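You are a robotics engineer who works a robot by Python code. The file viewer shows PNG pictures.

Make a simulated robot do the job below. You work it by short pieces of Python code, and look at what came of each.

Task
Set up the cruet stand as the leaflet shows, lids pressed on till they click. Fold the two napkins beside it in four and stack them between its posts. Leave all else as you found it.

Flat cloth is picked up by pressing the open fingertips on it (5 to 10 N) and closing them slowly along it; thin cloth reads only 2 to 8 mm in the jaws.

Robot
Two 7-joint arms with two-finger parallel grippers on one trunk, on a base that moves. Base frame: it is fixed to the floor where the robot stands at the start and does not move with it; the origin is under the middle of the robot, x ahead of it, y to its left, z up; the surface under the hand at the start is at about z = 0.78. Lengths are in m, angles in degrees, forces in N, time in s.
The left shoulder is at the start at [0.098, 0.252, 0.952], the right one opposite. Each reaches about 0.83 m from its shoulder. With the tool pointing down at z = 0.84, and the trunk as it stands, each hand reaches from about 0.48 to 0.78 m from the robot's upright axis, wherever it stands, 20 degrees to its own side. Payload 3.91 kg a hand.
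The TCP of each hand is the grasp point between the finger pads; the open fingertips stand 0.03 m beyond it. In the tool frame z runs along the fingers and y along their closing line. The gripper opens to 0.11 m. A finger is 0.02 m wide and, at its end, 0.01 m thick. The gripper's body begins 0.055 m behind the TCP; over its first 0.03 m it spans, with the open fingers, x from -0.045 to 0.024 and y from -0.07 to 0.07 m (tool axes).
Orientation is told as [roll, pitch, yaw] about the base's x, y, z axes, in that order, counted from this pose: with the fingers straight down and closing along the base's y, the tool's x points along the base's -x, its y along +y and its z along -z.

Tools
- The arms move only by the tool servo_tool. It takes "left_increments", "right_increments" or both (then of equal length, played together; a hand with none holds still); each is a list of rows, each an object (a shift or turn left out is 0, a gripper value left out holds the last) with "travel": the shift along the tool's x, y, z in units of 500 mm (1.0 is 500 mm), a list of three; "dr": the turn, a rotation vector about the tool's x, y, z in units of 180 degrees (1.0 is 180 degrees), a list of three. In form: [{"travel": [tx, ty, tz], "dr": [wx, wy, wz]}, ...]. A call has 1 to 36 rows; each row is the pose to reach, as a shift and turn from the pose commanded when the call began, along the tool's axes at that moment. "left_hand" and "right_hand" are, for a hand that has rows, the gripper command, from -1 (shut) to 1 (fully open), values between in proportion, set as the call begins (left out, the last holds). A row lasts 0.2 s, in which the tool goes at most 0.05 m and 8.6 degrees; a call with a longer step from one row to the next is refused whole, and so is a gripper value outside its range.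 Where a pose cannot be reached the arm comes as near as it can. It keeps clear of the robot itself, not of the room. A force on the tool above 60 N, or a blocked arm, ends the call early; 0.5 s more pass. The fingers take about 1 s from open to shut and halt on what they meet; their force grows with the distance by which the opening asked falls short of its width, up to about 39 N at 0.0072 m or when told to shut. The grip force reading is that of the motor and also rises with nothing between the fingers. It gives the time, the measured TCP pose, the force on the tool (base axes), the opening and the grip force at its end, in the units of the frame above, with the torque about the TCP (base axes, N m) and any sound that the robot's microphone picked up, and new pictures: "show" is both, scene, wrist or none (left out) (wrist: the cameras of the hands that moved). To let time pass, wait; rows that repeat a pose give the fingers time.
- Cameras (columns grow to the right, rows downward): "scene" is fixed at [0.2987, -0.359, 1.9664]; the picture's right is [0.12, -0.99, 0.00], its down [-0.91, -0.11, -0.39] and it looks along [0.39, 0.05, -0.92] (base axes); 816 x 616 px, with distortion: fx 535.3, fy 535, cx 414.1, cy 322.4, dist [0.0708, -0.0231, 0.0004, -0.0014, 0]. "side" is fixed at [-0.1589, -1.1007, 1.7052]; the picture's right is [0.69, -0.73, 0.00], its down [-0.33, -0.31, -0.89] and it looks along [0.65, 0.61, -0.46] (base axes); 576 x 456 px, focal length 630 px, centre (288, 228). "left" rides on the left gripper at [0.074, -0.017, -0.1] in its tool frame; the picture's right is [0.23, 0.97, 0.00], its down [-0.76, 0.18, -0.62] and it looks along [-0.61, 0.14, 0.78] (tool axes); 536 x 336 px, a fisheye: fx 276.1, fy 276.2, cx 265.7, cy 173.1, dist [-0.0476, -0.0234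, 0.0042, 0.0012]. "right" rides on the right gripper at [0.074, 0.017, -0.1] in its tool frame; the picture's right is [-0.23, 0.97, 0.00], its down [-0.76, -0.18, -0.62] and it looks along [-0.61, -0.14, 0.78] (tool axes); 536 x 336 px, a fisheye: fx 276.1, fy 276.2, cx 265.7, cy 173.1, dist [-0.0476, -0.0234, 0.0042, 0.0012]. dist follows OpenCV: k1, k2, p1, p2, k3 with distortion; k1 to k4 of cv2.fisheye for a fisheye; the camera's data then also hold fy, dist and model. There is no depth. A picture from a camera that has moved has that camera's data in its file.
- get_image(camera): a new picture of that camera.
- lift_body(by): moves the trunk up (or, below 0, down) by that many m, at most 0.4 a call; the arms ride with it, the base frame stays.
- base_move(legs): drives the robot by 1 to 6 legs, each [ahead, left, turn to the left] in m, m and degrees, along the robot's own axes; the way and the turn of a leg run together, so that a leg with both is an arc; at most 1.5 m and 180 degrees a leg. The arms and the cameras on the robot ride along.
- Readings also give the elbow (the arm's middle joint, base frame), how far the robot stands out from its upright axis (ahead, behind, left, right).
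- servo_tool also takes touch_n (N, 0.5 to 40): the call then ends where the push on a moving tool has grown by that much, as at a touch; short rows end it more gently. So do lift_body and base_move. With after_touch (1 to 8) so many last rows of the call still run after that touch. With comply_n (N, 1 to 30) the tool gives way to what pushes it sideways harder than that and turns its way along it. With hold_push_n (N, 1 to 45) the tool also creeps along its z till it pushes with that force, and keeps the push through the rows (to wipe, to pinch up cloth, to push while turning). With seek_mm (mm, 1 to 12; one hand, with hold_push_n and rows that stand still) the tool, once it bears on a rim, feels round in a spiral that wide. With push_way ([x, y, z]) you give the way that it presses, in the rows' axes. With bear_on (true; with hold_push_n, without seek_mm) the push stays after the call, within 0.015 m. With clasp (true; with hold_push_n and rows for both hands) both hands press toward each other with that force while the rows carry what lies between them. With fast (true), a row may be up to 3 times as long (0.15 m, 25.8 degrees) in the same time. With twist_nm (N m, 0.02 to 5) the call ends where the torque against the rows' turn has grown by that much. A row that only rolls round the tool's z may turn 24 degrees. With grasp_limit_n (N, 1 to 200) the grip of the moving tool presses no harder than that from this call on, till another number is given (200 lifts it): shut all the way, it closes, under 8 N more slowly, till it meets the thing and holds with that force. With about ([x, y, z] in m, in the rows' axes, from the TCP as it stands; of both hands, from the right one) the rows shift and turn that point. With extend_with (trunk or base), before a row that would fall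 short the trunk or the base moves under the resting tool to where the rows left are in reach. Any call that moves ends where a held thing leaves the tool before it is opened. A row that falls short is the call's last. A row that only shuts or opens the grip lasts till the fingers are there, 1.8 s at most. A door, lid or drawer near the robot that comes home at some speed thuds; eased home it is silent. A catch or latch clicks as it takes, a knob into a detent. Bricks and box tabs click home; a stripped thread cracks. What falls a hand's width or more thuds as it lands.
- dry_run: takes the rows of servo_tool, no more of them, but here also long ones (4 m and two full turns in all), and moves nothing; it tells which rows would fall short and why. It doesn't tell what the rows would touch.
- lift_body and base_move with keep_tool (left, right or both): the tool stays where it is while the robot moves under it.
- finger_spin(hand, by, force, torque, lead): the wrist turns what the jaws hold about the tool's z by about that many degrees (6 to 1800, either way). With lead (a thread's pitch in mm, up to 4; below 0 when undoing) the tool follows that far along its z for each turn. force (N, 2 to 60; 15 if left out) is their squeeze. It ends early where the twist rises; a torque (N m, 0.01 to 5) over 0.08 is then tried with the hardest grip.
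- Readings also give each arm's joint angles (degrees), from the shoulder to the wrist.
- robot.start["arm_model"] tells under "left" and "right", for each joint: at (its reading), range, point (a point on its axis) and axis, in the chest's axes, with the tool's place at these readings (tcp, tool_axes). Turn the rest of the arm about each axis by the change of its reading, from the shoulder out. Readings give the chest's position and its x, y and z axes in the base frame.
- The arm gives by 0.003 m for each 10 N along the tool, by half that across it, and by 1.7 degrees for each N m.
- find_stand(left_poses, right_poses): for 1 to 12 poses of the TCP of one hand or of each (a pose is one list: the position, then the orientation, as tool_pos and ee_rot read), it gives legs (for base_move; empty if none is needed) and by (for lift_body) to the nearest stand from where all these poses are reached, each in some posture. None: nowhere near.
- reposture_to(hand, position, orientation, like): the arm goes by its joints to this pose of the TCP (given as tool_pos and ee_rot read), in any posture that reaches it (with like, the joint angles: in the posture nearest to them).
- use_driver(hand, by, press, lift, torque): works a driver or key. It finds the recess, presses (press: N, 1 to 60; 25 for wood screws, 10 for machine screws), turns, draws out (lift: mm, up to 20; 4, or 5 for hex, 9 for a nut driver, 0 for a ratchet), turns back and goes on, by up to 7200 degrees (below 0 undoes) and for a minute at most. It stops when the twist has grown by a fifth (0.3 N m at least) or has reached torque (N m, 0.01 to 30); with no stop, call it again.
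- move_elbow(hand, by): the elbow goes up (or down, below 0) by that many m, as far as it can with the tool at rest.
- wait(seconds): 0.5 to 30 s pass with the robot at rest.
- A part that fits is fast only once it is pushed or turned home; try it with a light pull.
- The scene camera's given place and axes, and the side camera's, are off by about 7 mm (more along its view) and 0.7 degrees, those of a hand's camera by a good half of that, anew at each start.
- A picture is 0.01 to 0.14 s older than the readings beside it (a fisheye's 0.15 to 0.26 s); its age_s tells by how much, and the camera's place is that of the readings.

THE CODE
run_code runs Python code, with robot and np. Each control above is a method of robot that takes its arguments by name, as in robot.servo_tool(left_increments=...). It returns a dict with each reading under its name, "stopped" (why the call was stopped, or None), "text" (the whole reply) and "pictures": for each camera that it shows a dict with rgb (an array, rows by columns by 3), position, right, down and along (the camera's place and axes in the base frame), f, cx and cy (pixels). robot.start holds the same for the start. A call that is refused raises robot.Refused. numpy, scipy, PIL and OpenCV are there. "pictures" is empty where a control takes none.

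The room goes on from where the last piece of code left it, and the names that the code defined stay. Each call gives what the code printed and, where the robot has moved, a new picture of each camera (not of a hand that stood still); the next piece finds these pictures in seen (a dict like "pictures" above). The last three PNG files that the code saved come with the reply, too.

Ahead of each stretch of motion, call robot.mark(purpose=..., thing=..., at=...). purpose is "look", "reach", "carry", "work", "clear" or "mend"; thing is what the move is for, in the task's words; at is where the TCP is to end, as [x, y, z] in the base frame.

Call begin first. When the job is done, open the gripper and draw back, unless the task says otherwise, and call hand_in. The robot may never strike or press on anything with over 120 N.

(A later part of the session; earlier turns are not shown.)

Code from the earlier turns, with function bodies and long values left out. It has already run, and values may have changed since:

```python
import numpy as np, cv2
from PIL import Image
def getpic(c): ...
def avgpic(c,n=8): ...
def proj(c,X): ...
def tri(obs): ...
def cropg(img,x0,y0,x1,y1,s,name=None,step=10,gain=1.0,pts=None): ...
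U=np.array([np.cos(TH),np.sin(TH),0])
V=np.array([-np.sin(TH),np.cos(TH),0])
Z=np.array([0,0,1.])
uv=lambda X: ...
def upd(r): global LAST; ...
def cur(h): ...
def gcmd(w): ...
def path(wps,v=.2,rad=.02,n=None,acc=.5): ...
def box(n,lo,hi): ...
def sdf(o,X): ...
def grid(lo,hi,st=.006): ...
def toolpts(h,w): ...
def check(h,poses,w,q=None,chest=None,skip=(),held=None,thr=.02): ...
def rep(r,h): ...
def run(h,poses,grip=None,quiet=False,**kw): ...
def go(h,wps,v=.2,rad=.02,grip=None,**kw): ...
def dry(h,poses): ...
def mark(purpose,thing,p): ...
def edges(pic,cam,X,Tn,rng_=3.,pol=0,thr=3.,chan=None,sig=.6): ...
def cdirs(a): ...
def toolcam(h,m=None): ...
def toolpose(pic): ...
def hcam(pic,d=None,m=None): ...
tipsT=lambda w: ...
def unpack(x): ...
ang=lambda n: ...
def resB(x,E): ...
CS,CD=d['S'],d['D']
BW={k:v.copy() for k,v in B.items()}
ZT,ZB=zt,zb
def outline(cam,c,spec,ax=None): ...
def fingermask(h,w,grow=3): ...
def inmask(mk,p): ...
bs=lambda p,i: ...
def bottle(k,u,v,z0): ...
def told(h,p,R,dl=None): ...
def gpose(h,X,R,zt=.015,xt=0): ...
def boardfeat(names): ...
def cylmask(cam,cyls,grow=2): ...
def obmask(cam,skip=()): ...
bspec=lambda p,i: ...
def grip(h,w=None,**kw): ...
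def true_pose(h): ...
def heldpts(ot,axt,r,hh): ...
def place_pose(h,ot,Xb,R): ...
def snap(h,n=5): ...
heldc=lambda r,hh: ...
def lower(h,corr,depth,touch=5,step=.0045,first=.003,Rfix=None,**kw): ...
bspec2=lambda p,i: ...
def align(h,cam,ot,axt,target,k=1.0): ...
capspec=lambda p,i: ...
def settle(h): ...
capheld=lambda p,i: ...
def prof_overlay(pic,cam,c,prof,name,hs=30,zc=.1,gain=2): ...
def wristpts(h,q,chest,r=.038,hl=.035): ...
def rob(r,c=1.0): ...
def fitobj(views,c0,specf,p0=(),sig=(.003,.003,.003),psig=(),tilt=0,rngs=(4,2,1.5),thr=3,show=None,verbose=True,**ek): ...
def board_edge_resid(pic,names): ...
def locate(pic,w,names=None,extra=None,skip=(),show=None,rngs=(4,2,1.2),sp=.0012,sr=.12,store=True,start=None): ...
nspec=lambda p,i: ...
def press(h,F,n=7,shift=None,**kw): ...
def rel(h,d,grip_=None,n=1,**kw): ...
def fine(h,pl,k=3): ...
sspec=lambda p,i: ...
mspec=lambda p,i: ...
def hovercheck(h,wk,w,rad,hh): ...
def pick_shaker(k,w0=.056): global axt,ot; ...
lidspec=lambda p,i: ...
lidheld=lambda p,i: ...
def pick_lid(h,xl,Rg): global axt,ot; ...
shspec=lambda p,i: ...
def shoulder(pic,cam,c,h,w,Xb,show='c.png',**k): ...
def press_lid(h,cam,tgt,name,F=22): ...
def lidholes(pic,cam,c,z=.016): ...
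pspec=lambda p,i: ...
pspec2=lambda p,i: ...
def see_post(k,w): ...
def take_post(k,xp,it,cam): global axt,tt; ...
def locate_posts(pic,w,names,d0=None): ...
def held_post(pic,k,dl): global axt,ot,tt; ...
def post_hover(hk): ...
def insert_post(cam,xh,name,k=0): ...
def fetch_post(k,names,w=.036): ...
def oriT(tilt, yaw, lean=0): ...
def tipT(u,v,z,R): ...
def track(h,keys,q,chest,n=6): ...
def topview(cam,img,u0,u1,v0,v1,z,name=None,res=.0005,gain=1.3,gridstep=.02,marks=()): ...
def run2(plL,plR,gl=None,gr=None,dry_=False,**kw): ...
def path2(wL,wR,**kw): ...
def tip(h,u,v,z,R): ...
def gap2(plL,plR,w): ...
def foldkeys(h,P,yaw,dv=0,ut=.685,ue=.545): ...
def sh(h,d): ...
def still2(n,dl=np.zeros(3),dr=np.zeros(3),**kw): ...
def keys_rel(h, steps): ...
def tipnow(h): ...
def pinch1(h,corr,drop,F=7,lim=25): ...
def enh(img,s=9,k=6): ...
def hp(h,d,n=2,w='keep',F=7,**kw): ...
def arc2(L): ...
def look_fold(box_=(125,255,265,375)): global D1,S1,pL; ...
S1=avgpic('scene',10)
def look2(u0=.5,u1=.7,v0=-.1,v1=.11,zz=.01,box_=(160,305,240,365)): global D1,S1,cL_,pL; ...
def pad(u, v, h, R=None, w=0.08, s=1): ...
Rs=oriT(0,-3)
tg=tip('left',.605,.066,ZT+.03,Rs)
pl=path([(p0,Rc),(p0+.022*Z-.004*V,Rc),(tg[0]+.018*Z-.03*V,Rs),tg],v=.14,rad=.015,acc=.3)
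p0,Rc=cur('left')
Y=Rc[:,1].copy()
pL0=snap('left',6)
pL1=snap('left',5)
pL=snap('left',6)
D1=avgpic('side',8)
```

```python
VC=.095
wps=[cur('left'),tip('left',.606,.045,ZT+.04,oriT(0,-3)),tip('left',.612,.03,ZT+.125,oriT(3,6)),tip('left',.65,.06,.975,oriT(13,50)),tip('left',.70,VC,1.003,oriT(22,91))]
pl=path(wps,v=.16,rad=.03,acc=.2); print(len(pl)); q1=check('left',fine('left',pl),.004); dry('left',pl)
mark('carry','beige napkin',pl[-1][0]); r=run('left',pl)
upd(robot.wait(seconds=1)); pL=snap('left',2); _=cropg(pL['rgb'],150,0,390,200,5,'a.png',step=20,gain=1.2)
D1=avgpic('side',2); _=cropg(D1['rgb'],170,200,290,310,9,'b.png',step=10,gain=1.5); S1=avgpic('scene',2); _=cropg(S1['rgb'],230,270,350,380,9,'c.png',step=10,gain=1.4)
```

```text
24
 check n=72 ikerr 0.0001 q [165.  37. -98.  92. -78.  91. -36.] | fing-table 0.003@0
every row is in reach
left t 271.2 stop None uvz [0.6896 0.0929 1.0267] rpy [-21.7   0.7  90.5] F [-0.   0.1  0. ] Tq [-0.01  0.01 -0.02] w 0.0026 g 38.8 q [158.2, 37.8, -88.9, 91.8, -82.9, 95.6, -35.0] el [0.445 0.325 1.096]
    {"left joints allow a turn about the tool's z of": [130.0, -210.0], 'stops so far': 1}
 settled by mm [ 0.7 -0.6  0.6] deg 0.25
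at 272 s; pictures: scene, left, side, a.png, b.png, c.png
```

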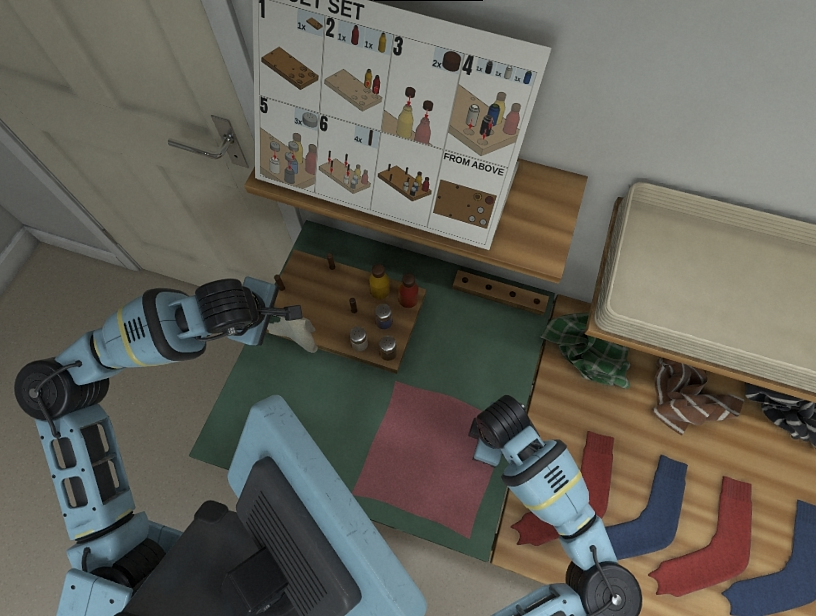

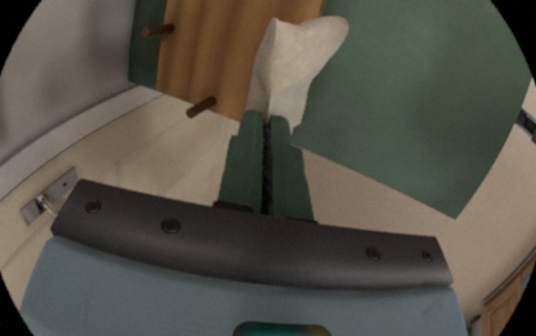

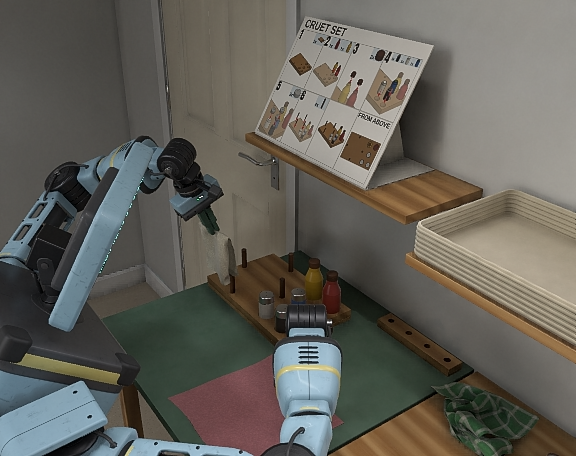

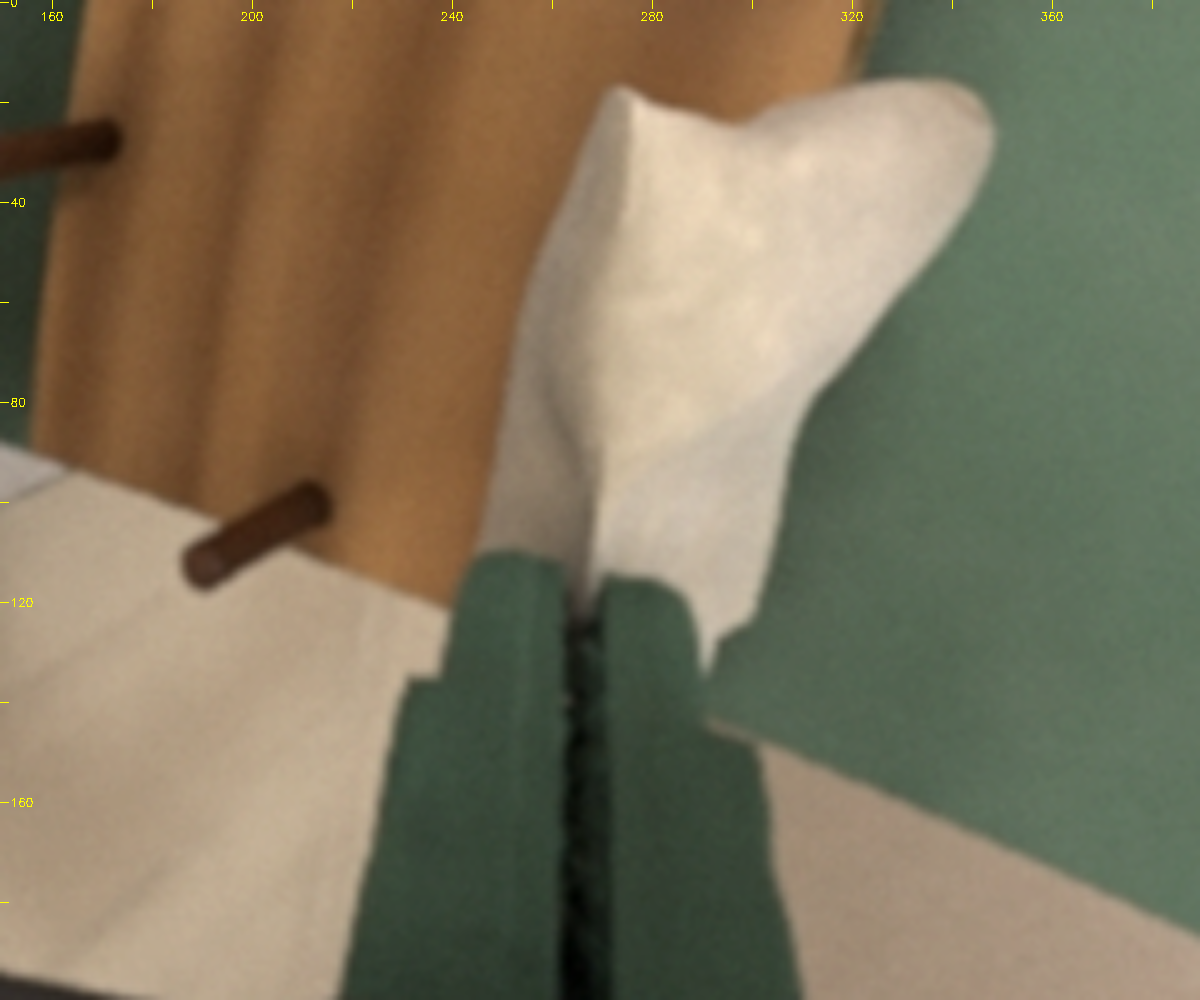

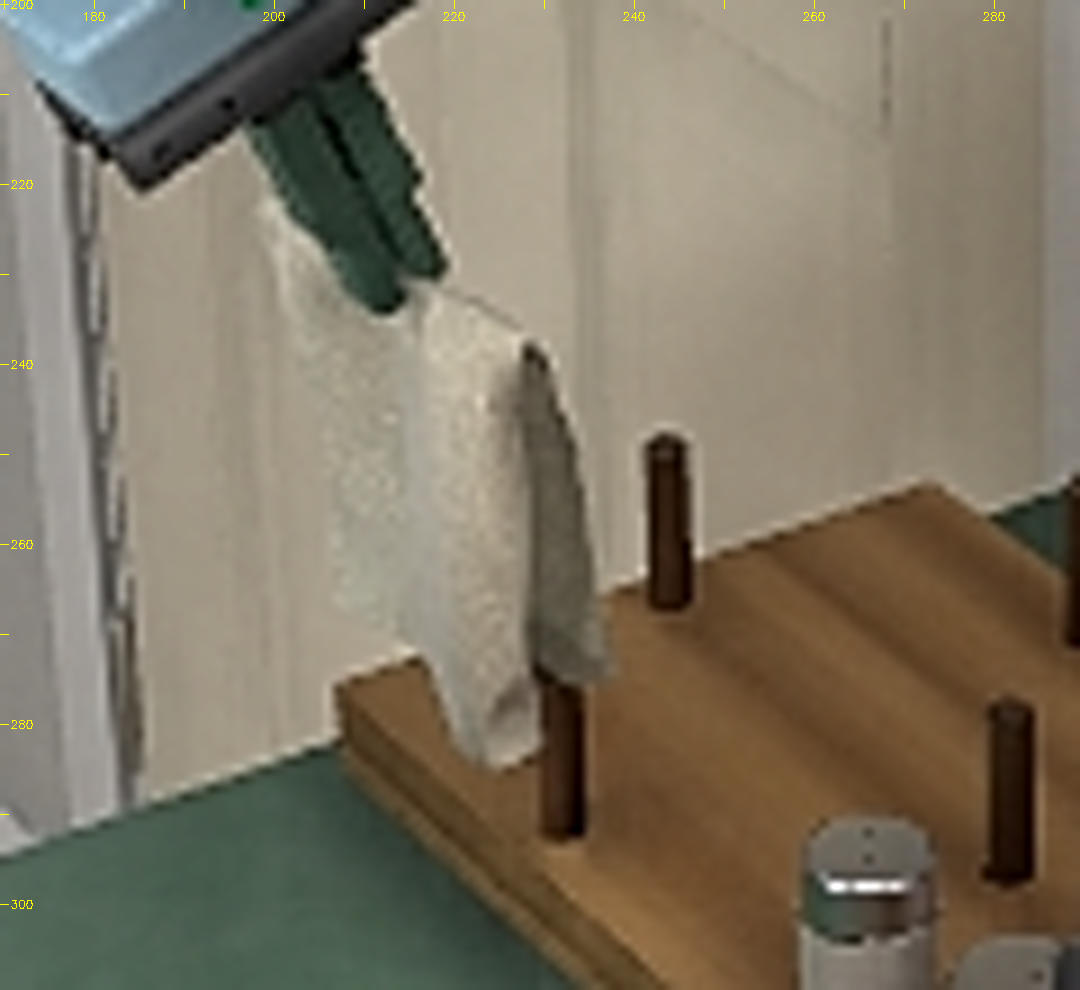

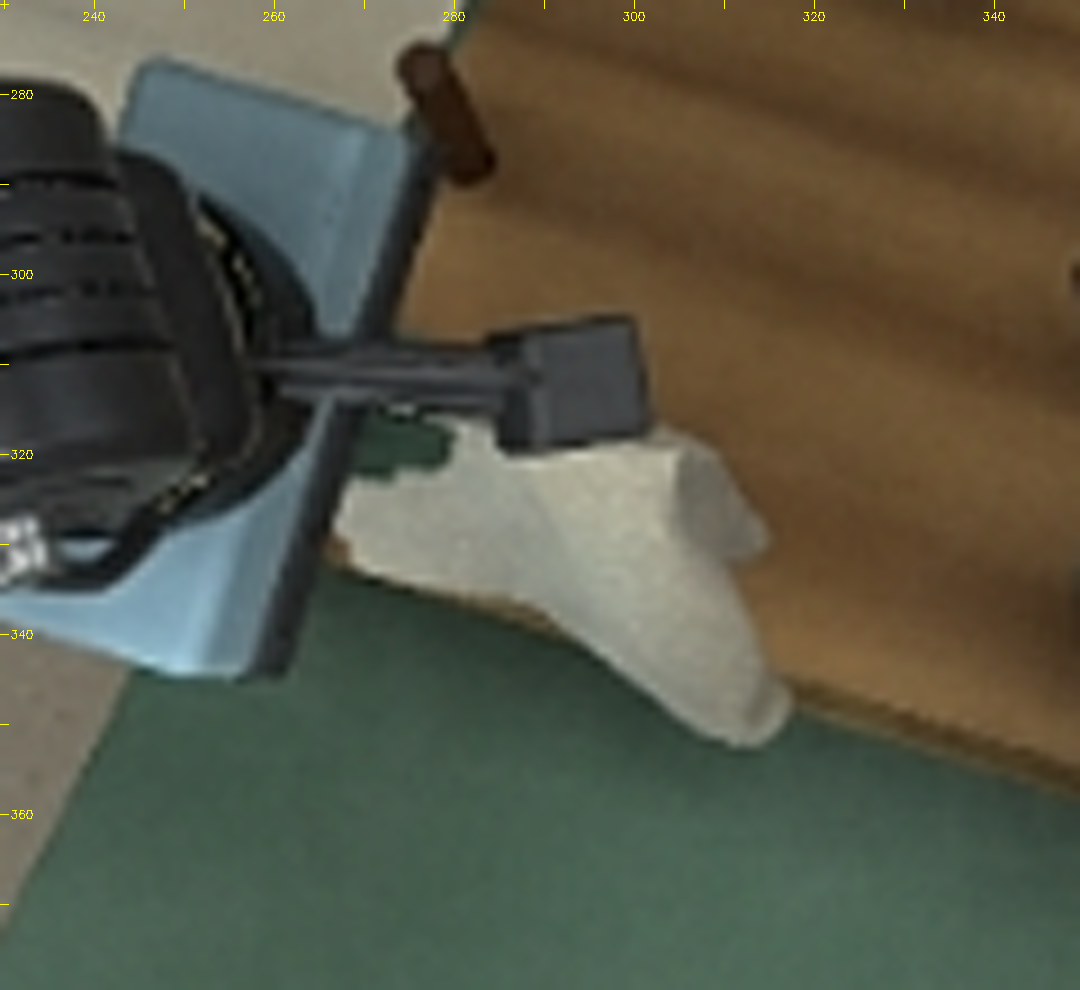

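```python
cL_=hcam(pL); t_=tipnow('left'); print('tip',t_)
for nm,obs in (('front crease',[(cL_,(343,20)),(CS,(316,348)),(CD,(229,283))]),('front low',[(CS,(312,352)),(CD,(223,285))]),('back crease',[(CS,(314,329)),(CD,(236.5,275))]),('spine corner',[(cL_,(274,17)),(CS,(305,320)),(CD,(228.5,238))]),('loose',[(cL_,(300,123)),(CD,(207,266))])):
    X,e=tri(obs); print(nm,(uv(X)-t_).round(3),e)
_=cropg(D1['rgb'],190,215,245,290,14,'b.png',step=5,gain=1.5)
g_=D1['rgb'][215:290,190:245].astype(float); ch_=(g_[...,1]-g_[...,0]*.5-g_[...,2]*.5); Image.fromarray(cv2.resize(np.clip((ch_-ch_.mean())*25+128,0,255).astype(np.uint8),None,fx=14,fy=14,interpolation=cv2.INTER_CUBIC)).save('c.png')
```

```text
tip [0.701  0.0922 0.9997]
front crease [-0.008 -0.069 -0.112] [array([-0.8, -0.8]), array([ 0.3, -0.4]), array([-0.8,  0.2])]
front low [-0.019 -0.063 -0.117] [array([-0.1,  0. ]), array([0.1, 0. ])]
back crease [ 0.029 -0.047 -0.113] [array([-0.4,  0.4]), array([ 0.4, -0.1])]
spine corner [ 0.006 -0.06   0.004] [array([8.9, 4.2]), array([ 0.5, -1.1]), array([ 0.9, -0.3])]
loose [-0.003  0.044 -0.121] [array([0.9, 1.3]), array([0.6, 0.1])]
at 272 s; pictures: b.png, c.png
```

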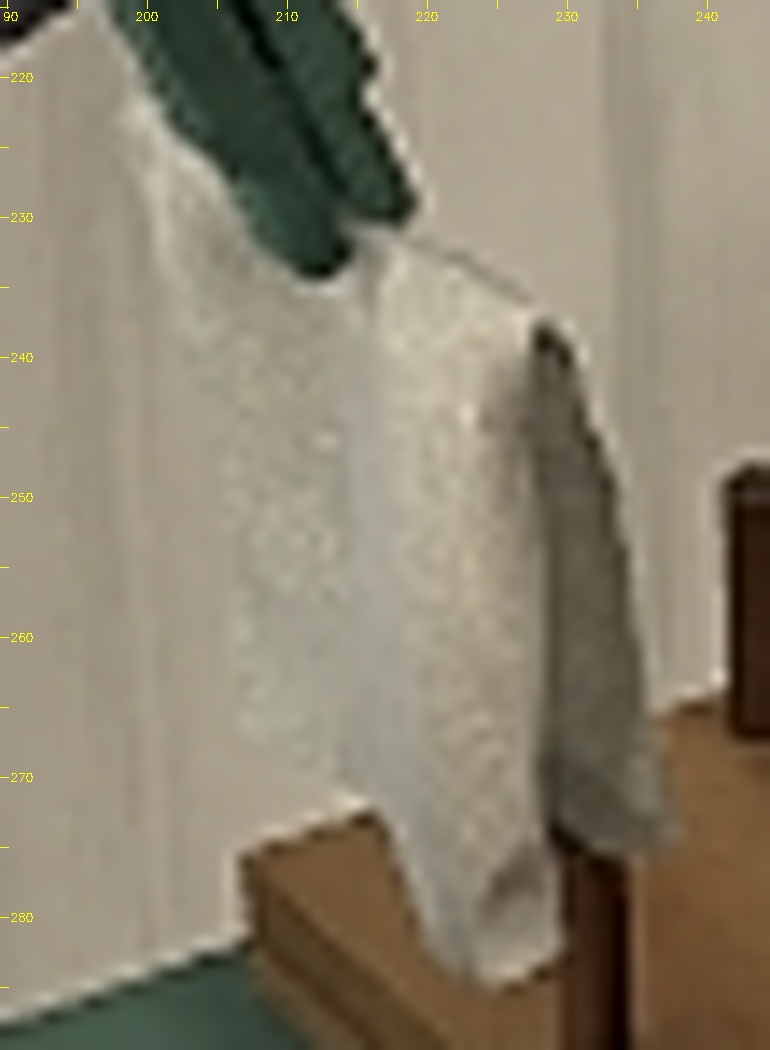

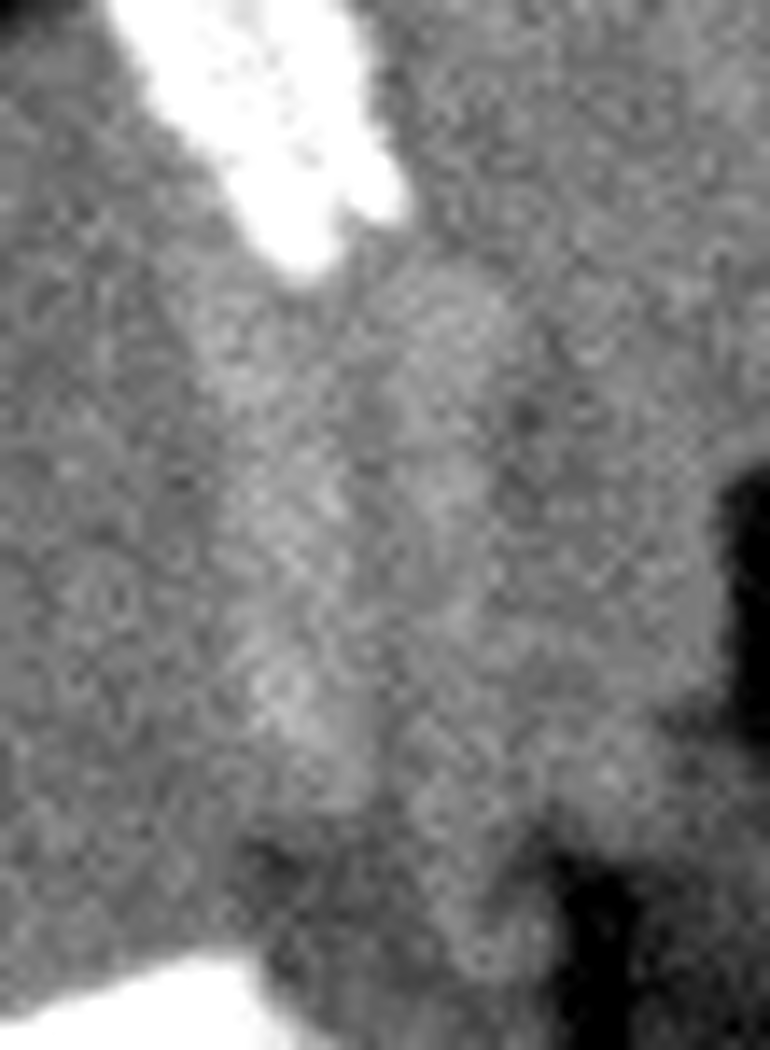

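```python
VC=.097
def st_(u,z,t,v=None): return tip('left',u,VC if v is None else v,z,oriT(t,91))
w1=[cur('left'),st_(.785,1.002,28),st_(.835,.95,33),st_(.892,.938,35)]
w2=[w1[-1],st_(.890,.922,34),st_(.86,.912,28),st_(.822,.874,16)]
w3=[w2[-1],st_(.783,.822,2)]
p1=path(w1,v=.1,rad=.02,acc=.15); p2=path(w2,v=.06,rad=.008,acc=.2); p3=path(w3,v=.06,acc=.2)
q1=check('left',p1,.004,thr=.04); q2=check('left',p2,.004,q=q1,thr=.04); check('left',p3,.016,q=q2,thr=.04); dry('left',(p1+p2+p3)[1::2])
mark('carry','beige napkin',w3[-1][0]); r=run('left',p1); Da=getpic('side'); La=getpic('left'); r=run('left',p2)
def look3(zz=.003):
    global pL,D1,S1,cL_
    upd(robot.wait(seconds=.5)); pL=snap('left',6); cL_=hcam(pL)
    cropg(pL['rgb'],60,0,400,230,4,'a.png',step=20,gain=1.4)
    D1=avgpic('side',6); cropg(D1['rgb'],200,225,310,310,11,'b.png',step=10,gain=1.7); S1=avgpic('scene',6)
    topview(CS,S1['rgb'],.70,.96,-.04,.22,ZB+zz,'c.png',res=.0003,gain=1.7)
look3()
```

```text
check n=14 ikerr 0.0000 q [146.  23. -93.  58. -98.  73. -53.] | 
 check n=12 ikerr 0.0001 q [143.  25. -94.  63. -89.  86. -51.] | 
 check n=9 ikerr 0.0001 q [139.  24. -94.  61. -83.  93. -53.] | fing-PF 0.007@8, fing-board 0.012@8
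every row is in reach
left t 275.4 stop None uvz [0.8748 0.0973 0.9629] rpy [-35.2   0.3  90.6] F [ 0.1 -0.1 -0.3] Tq [0.02 0.01 0.  ] w 0.0026 g 39.0 q [146.2, 23.0, -93.6, 58.0, -98.3, 73.0, -52.7] el [0.504 0.248 1.05 ]
    {"left joints allow a turn about the tool's z of": [120.0, -220.0], 'stops so far': 1}
left t 278.5 stop None uvz [0.8135 0.096  0.9024] rpy [-15.7   0.5  91.2] F [ 0.1  0.1 -0.3] Tq [-0.03 -0.03 -0.02] w 0.0026 g 38.5 q [143.1, 25.2, -93.1, 62.8, -88.9, 86.4, -51.3] el [0.505 0.26  1.032]
    {"left joints allow a turn about the tool's z of": [120.0, -220.0], 'stops so far': 1}
 settled by mm [ 0.8 -0.7  0.5] deg 0.17
at 279 s; pictures: scene, left, side, a.png, b.png, c.png
```

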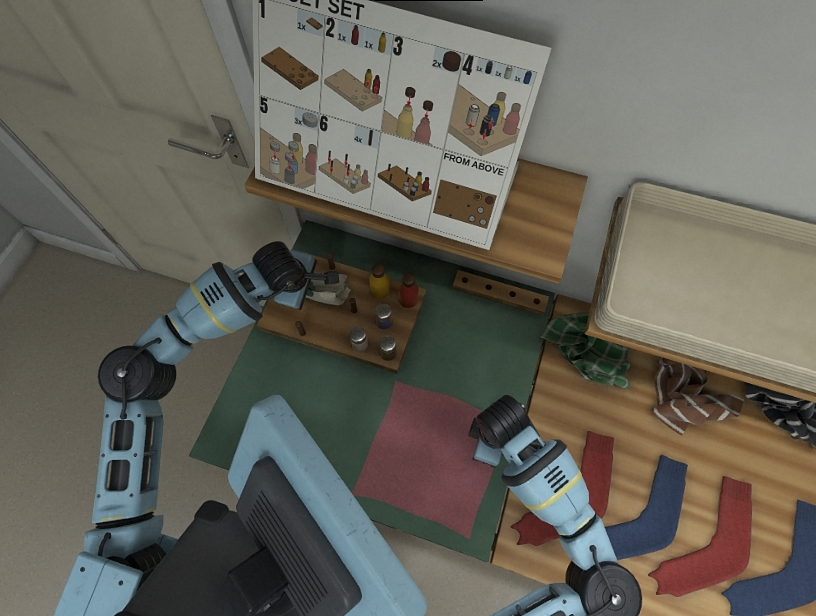

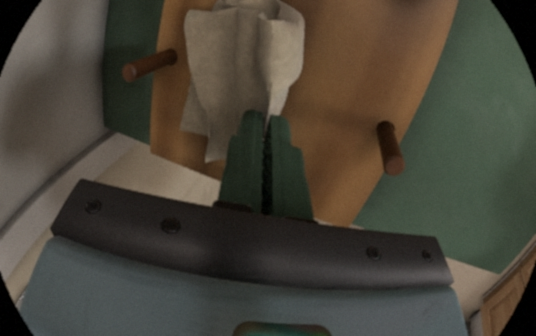

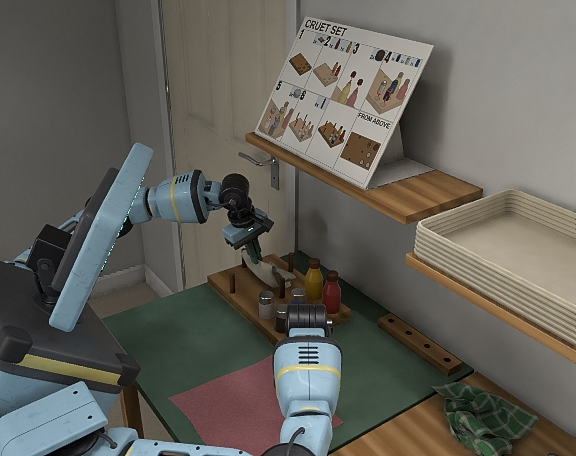

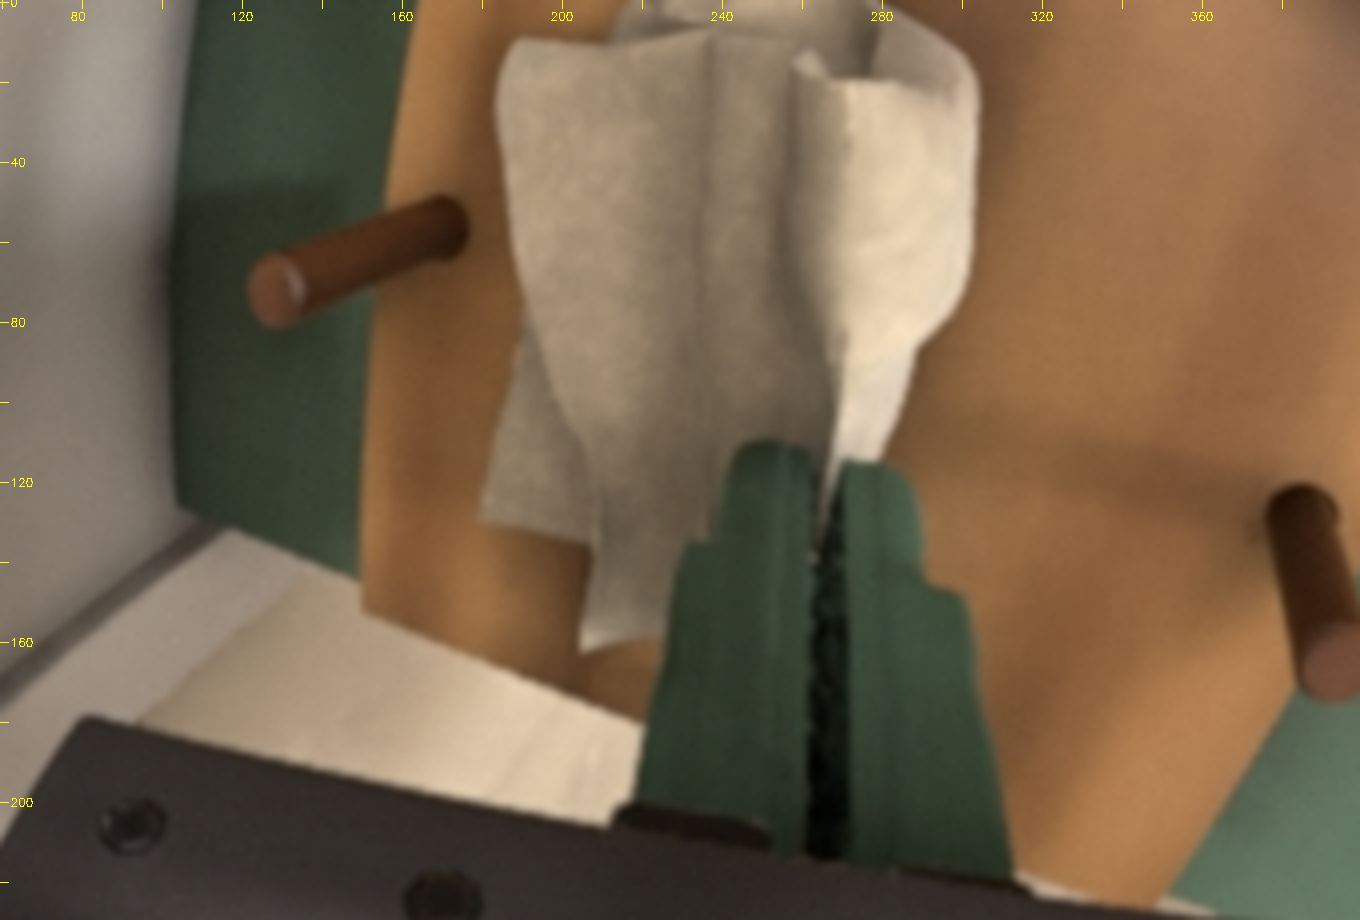

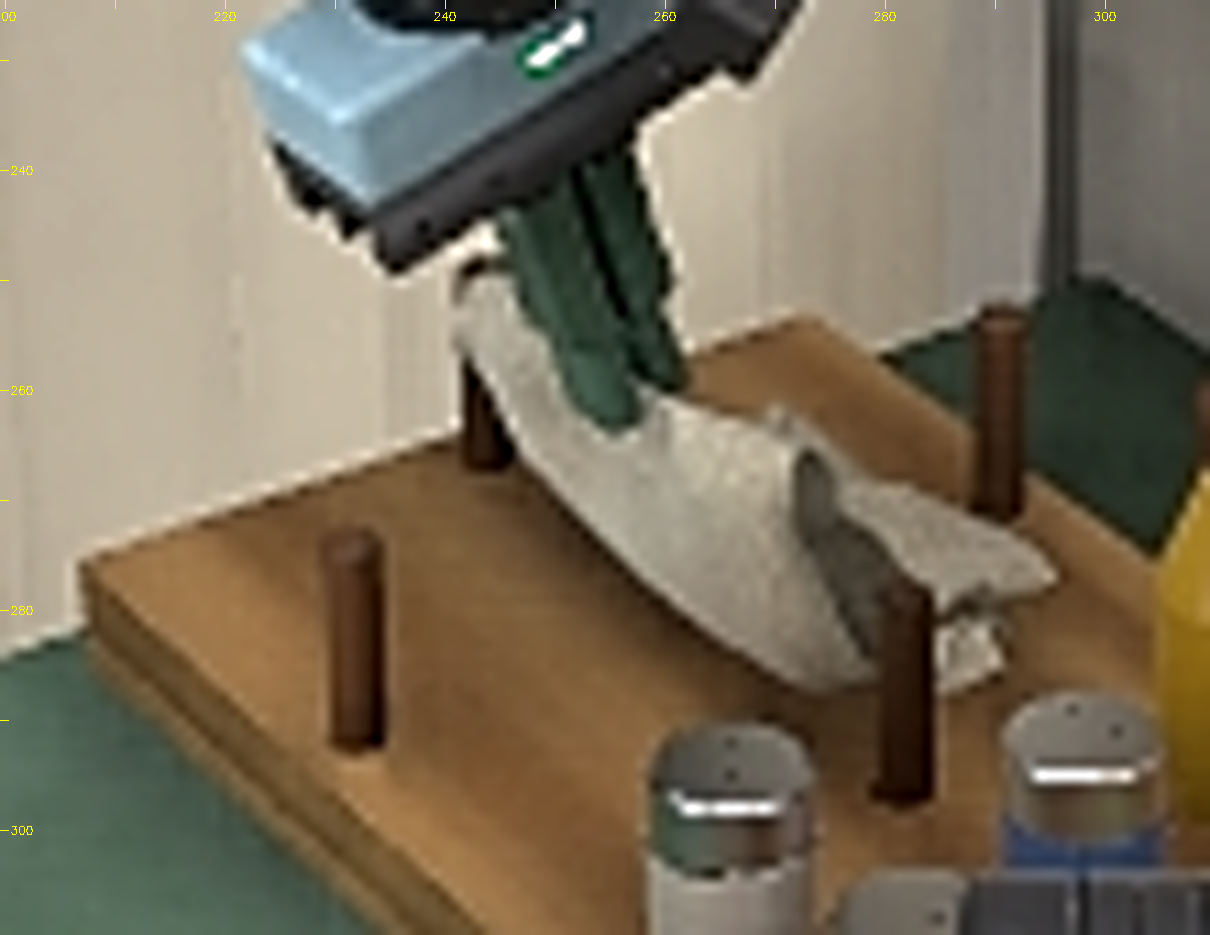

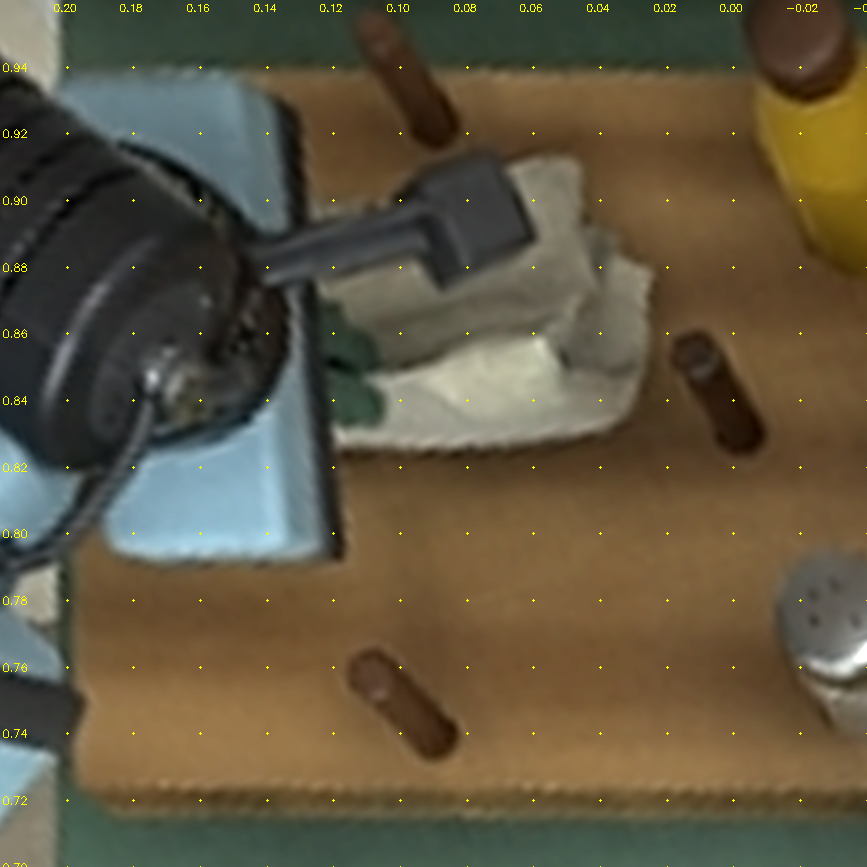

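```python
p3=path([cur('left'),st_(.795,.846,6),st_(.7815,.823,0)],v=.06,rad=.01,acc=.2); check('left',p3,.004,thr=.03)
r=run('left',p3); look3()
def postcheck(pic):
    c=hcam(pic); X=BW['hF']; a=np.linspace(0,2*np.pi,24); pts=[proj(c,X+.007*(np.outer(np.cos(a),U)+np.outer(np.sin(a),V))+h*Z) for h in(0,.055)]
    cropg(pic['rgb'],180,0,420,230,5,'d.png',step=20,gain=1.4,pts=pts)
postcheck(pL)
```

```text
check n=9 ikerr 0.0000 q [139.  23. -94.  58. -82.  95. -54.] | fing-PF 0.013@8, fing-board 0.014@8
left t 281.1 stop None uvz [0.7809 0.0991 0.8531] rpy [-0.5  0.1 91. ] F [-0.3 -0.3  1. ] Tq [ 0.02 -0.05 -0.01] w 0.0026 g 38.9 q [138.7, 23.8, -93.5, 59.2, -82.3, 95.1, -53.7] el [0.513 0.251 1.009]
    {"left joints allow a turn about the tool's z of": [110.0, -230.0], 'stops so far': 1}
 settled by mm [ 0.9 -0.7  0.5] deg 0.21
at 282 s; pictures: scene, left, side, b.png, c.png, d.png
```

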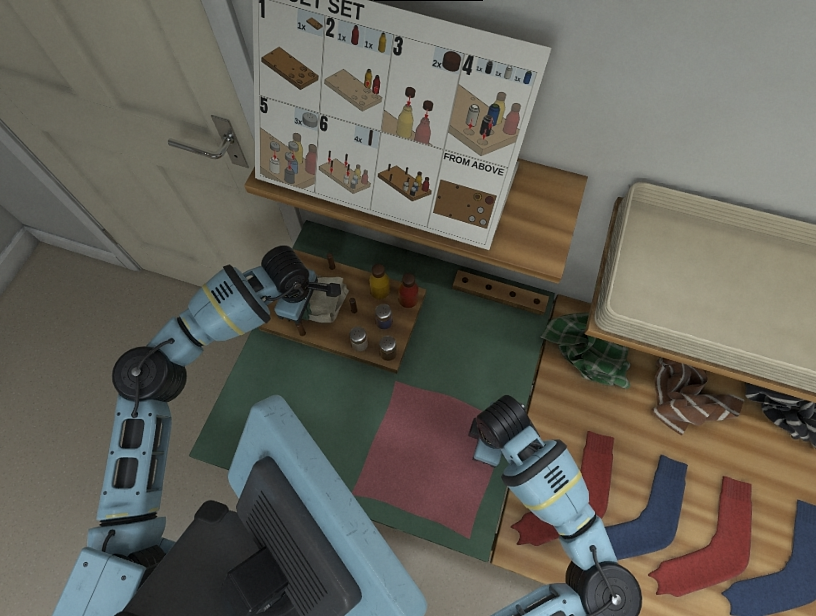

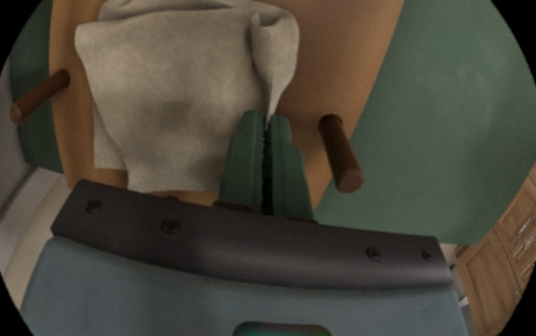

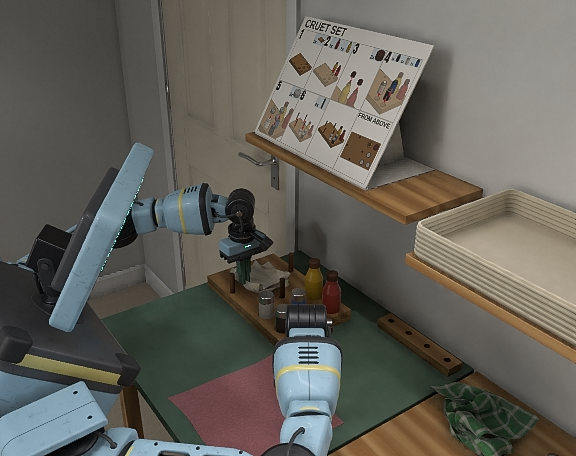

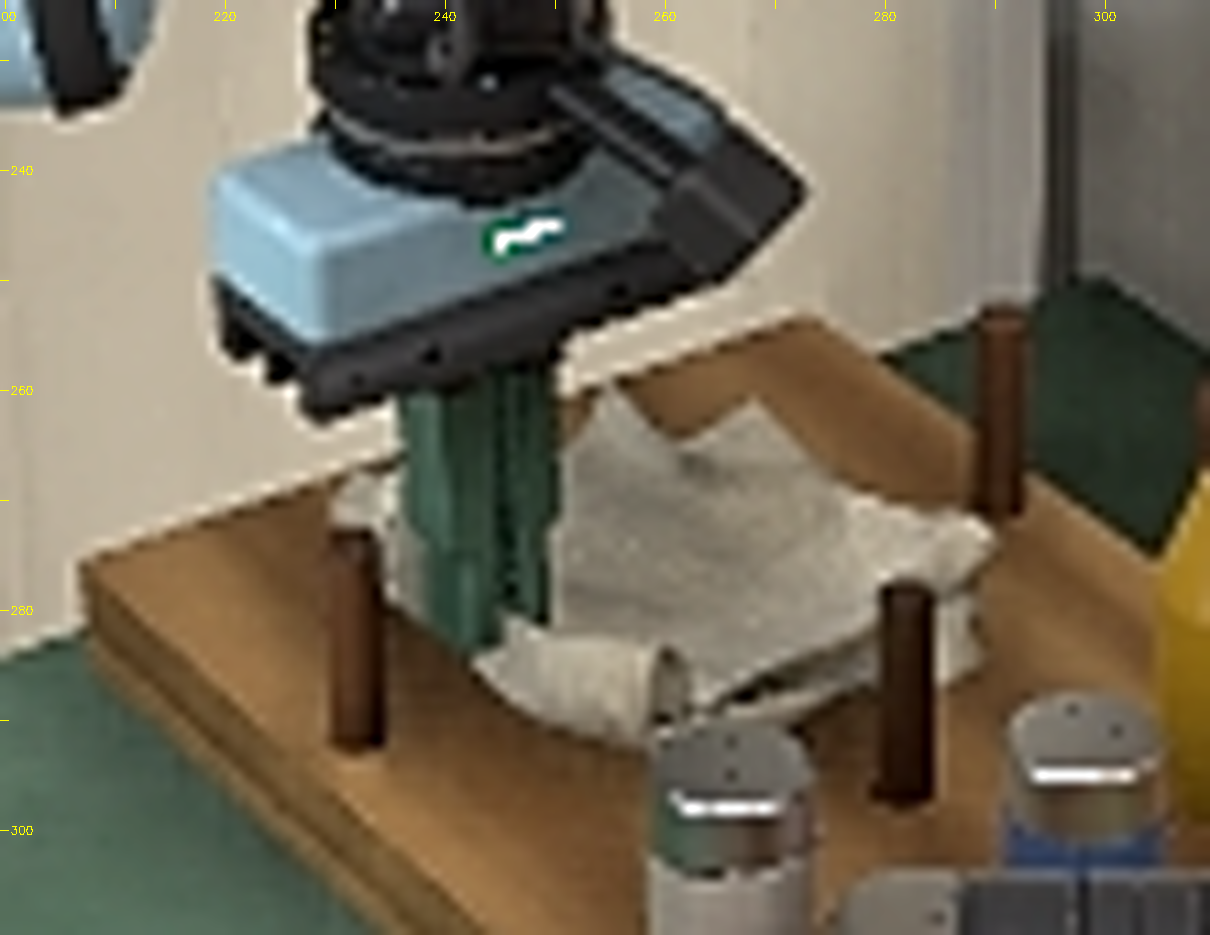

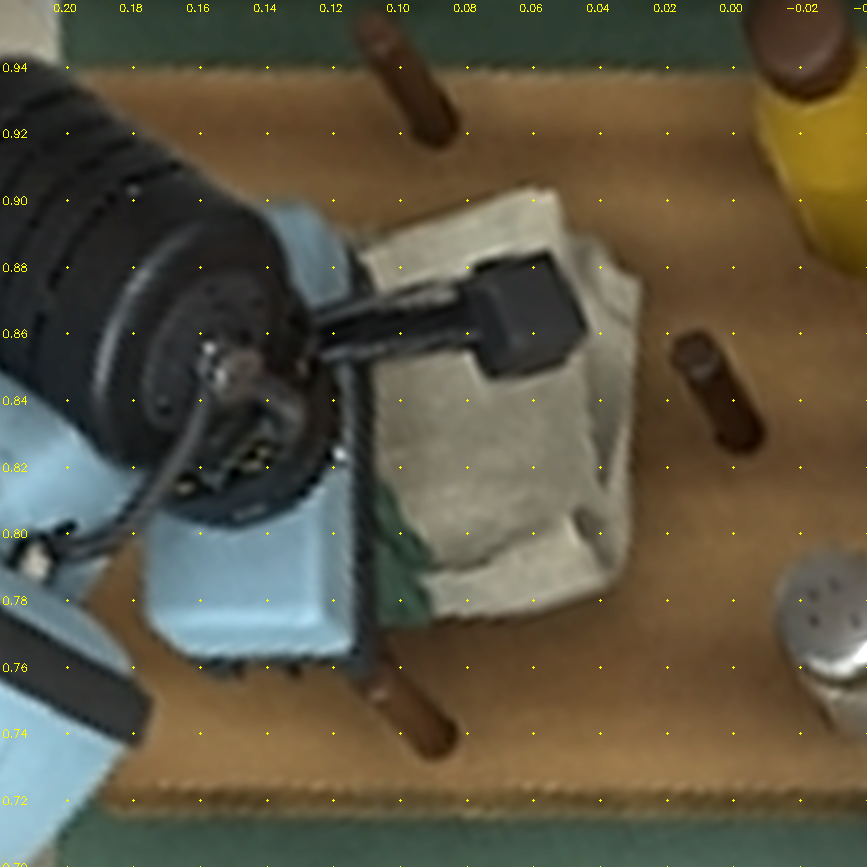

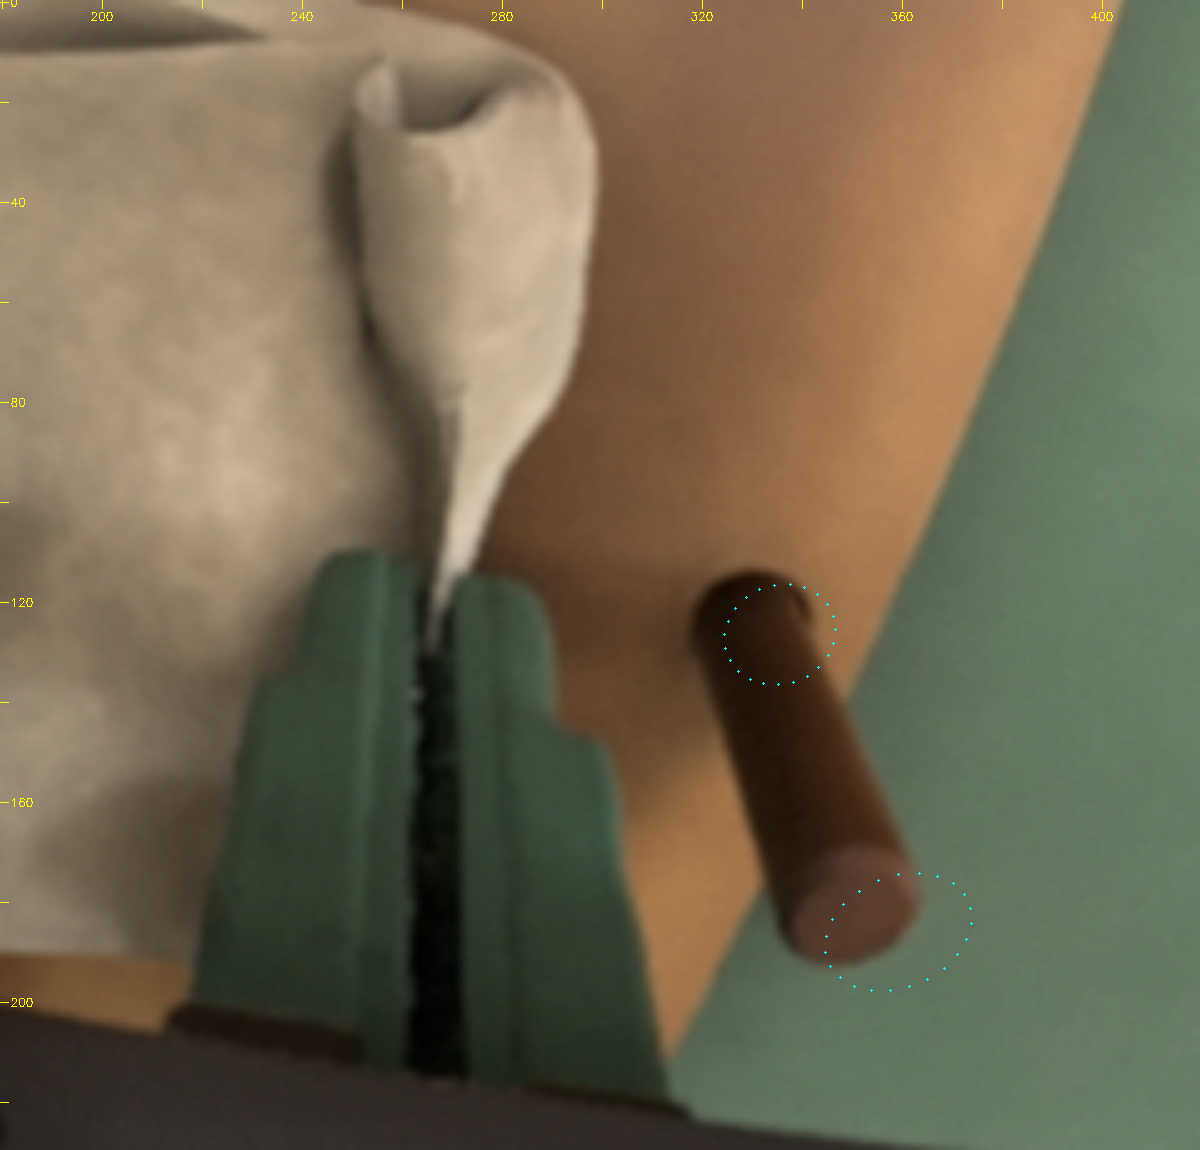

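```python
p0,Rc=cur('left'); pe=p0+.06*Z+.002*U
mark('clear','beige napkin',pe); r=run('left',[(p0+.0015*U,Rc)]*2,gcmd(.013))
p0,Rc=cur('left'); r=run('left',path([(p0,Rc),(p0+.06*Z,Rc)],v=.1,acc=.25)); look3()
_=topview(cL_,pL['rgb'],.72,.95,-.02,.21,ZB+.005,'d.png',res=.00025,gain=1.5,gridstep=.01)
```

```text
left t 282.0 stop None uvz [0.7825 0.0975 0.8528] rpy [-0.5  0.1 90.9] F [-0.5 -0.2  0.1] Tq [ 0.01 -0.06  0.02] w 0.0135 g 0.0 q [138.7, 23.5, -93.5, 58.6, -82.4, 95.1, -54.0] el [0.514 0.25  1.009]
    {"left joints allow a turn about the tool's z of": [110.0, -230.0], 'stops so far': 1}
left t 283.5 stop None uvz [0.7824 0.0977 0.9126] rpy [-0.5  0.2 91. ] F [-0.4 -0.3 -0.2] Tq [ 0.02 -0.07  0.03] w 0.0135 g 0.1 q [143.5, 21.0, -91.7, 53.0, -80.9, 101.0, -56.4] el [0.512 0.236 1.037]
    {"left joints allow a turn about the tool's z of": [110.0, -230.0], 'stops so far': 1}
 settled by mm [ 0.9 -0.3  0.5] deg 0.13
at 284 s; pictures: scene, left, side, b.png, c.png, d.png
```

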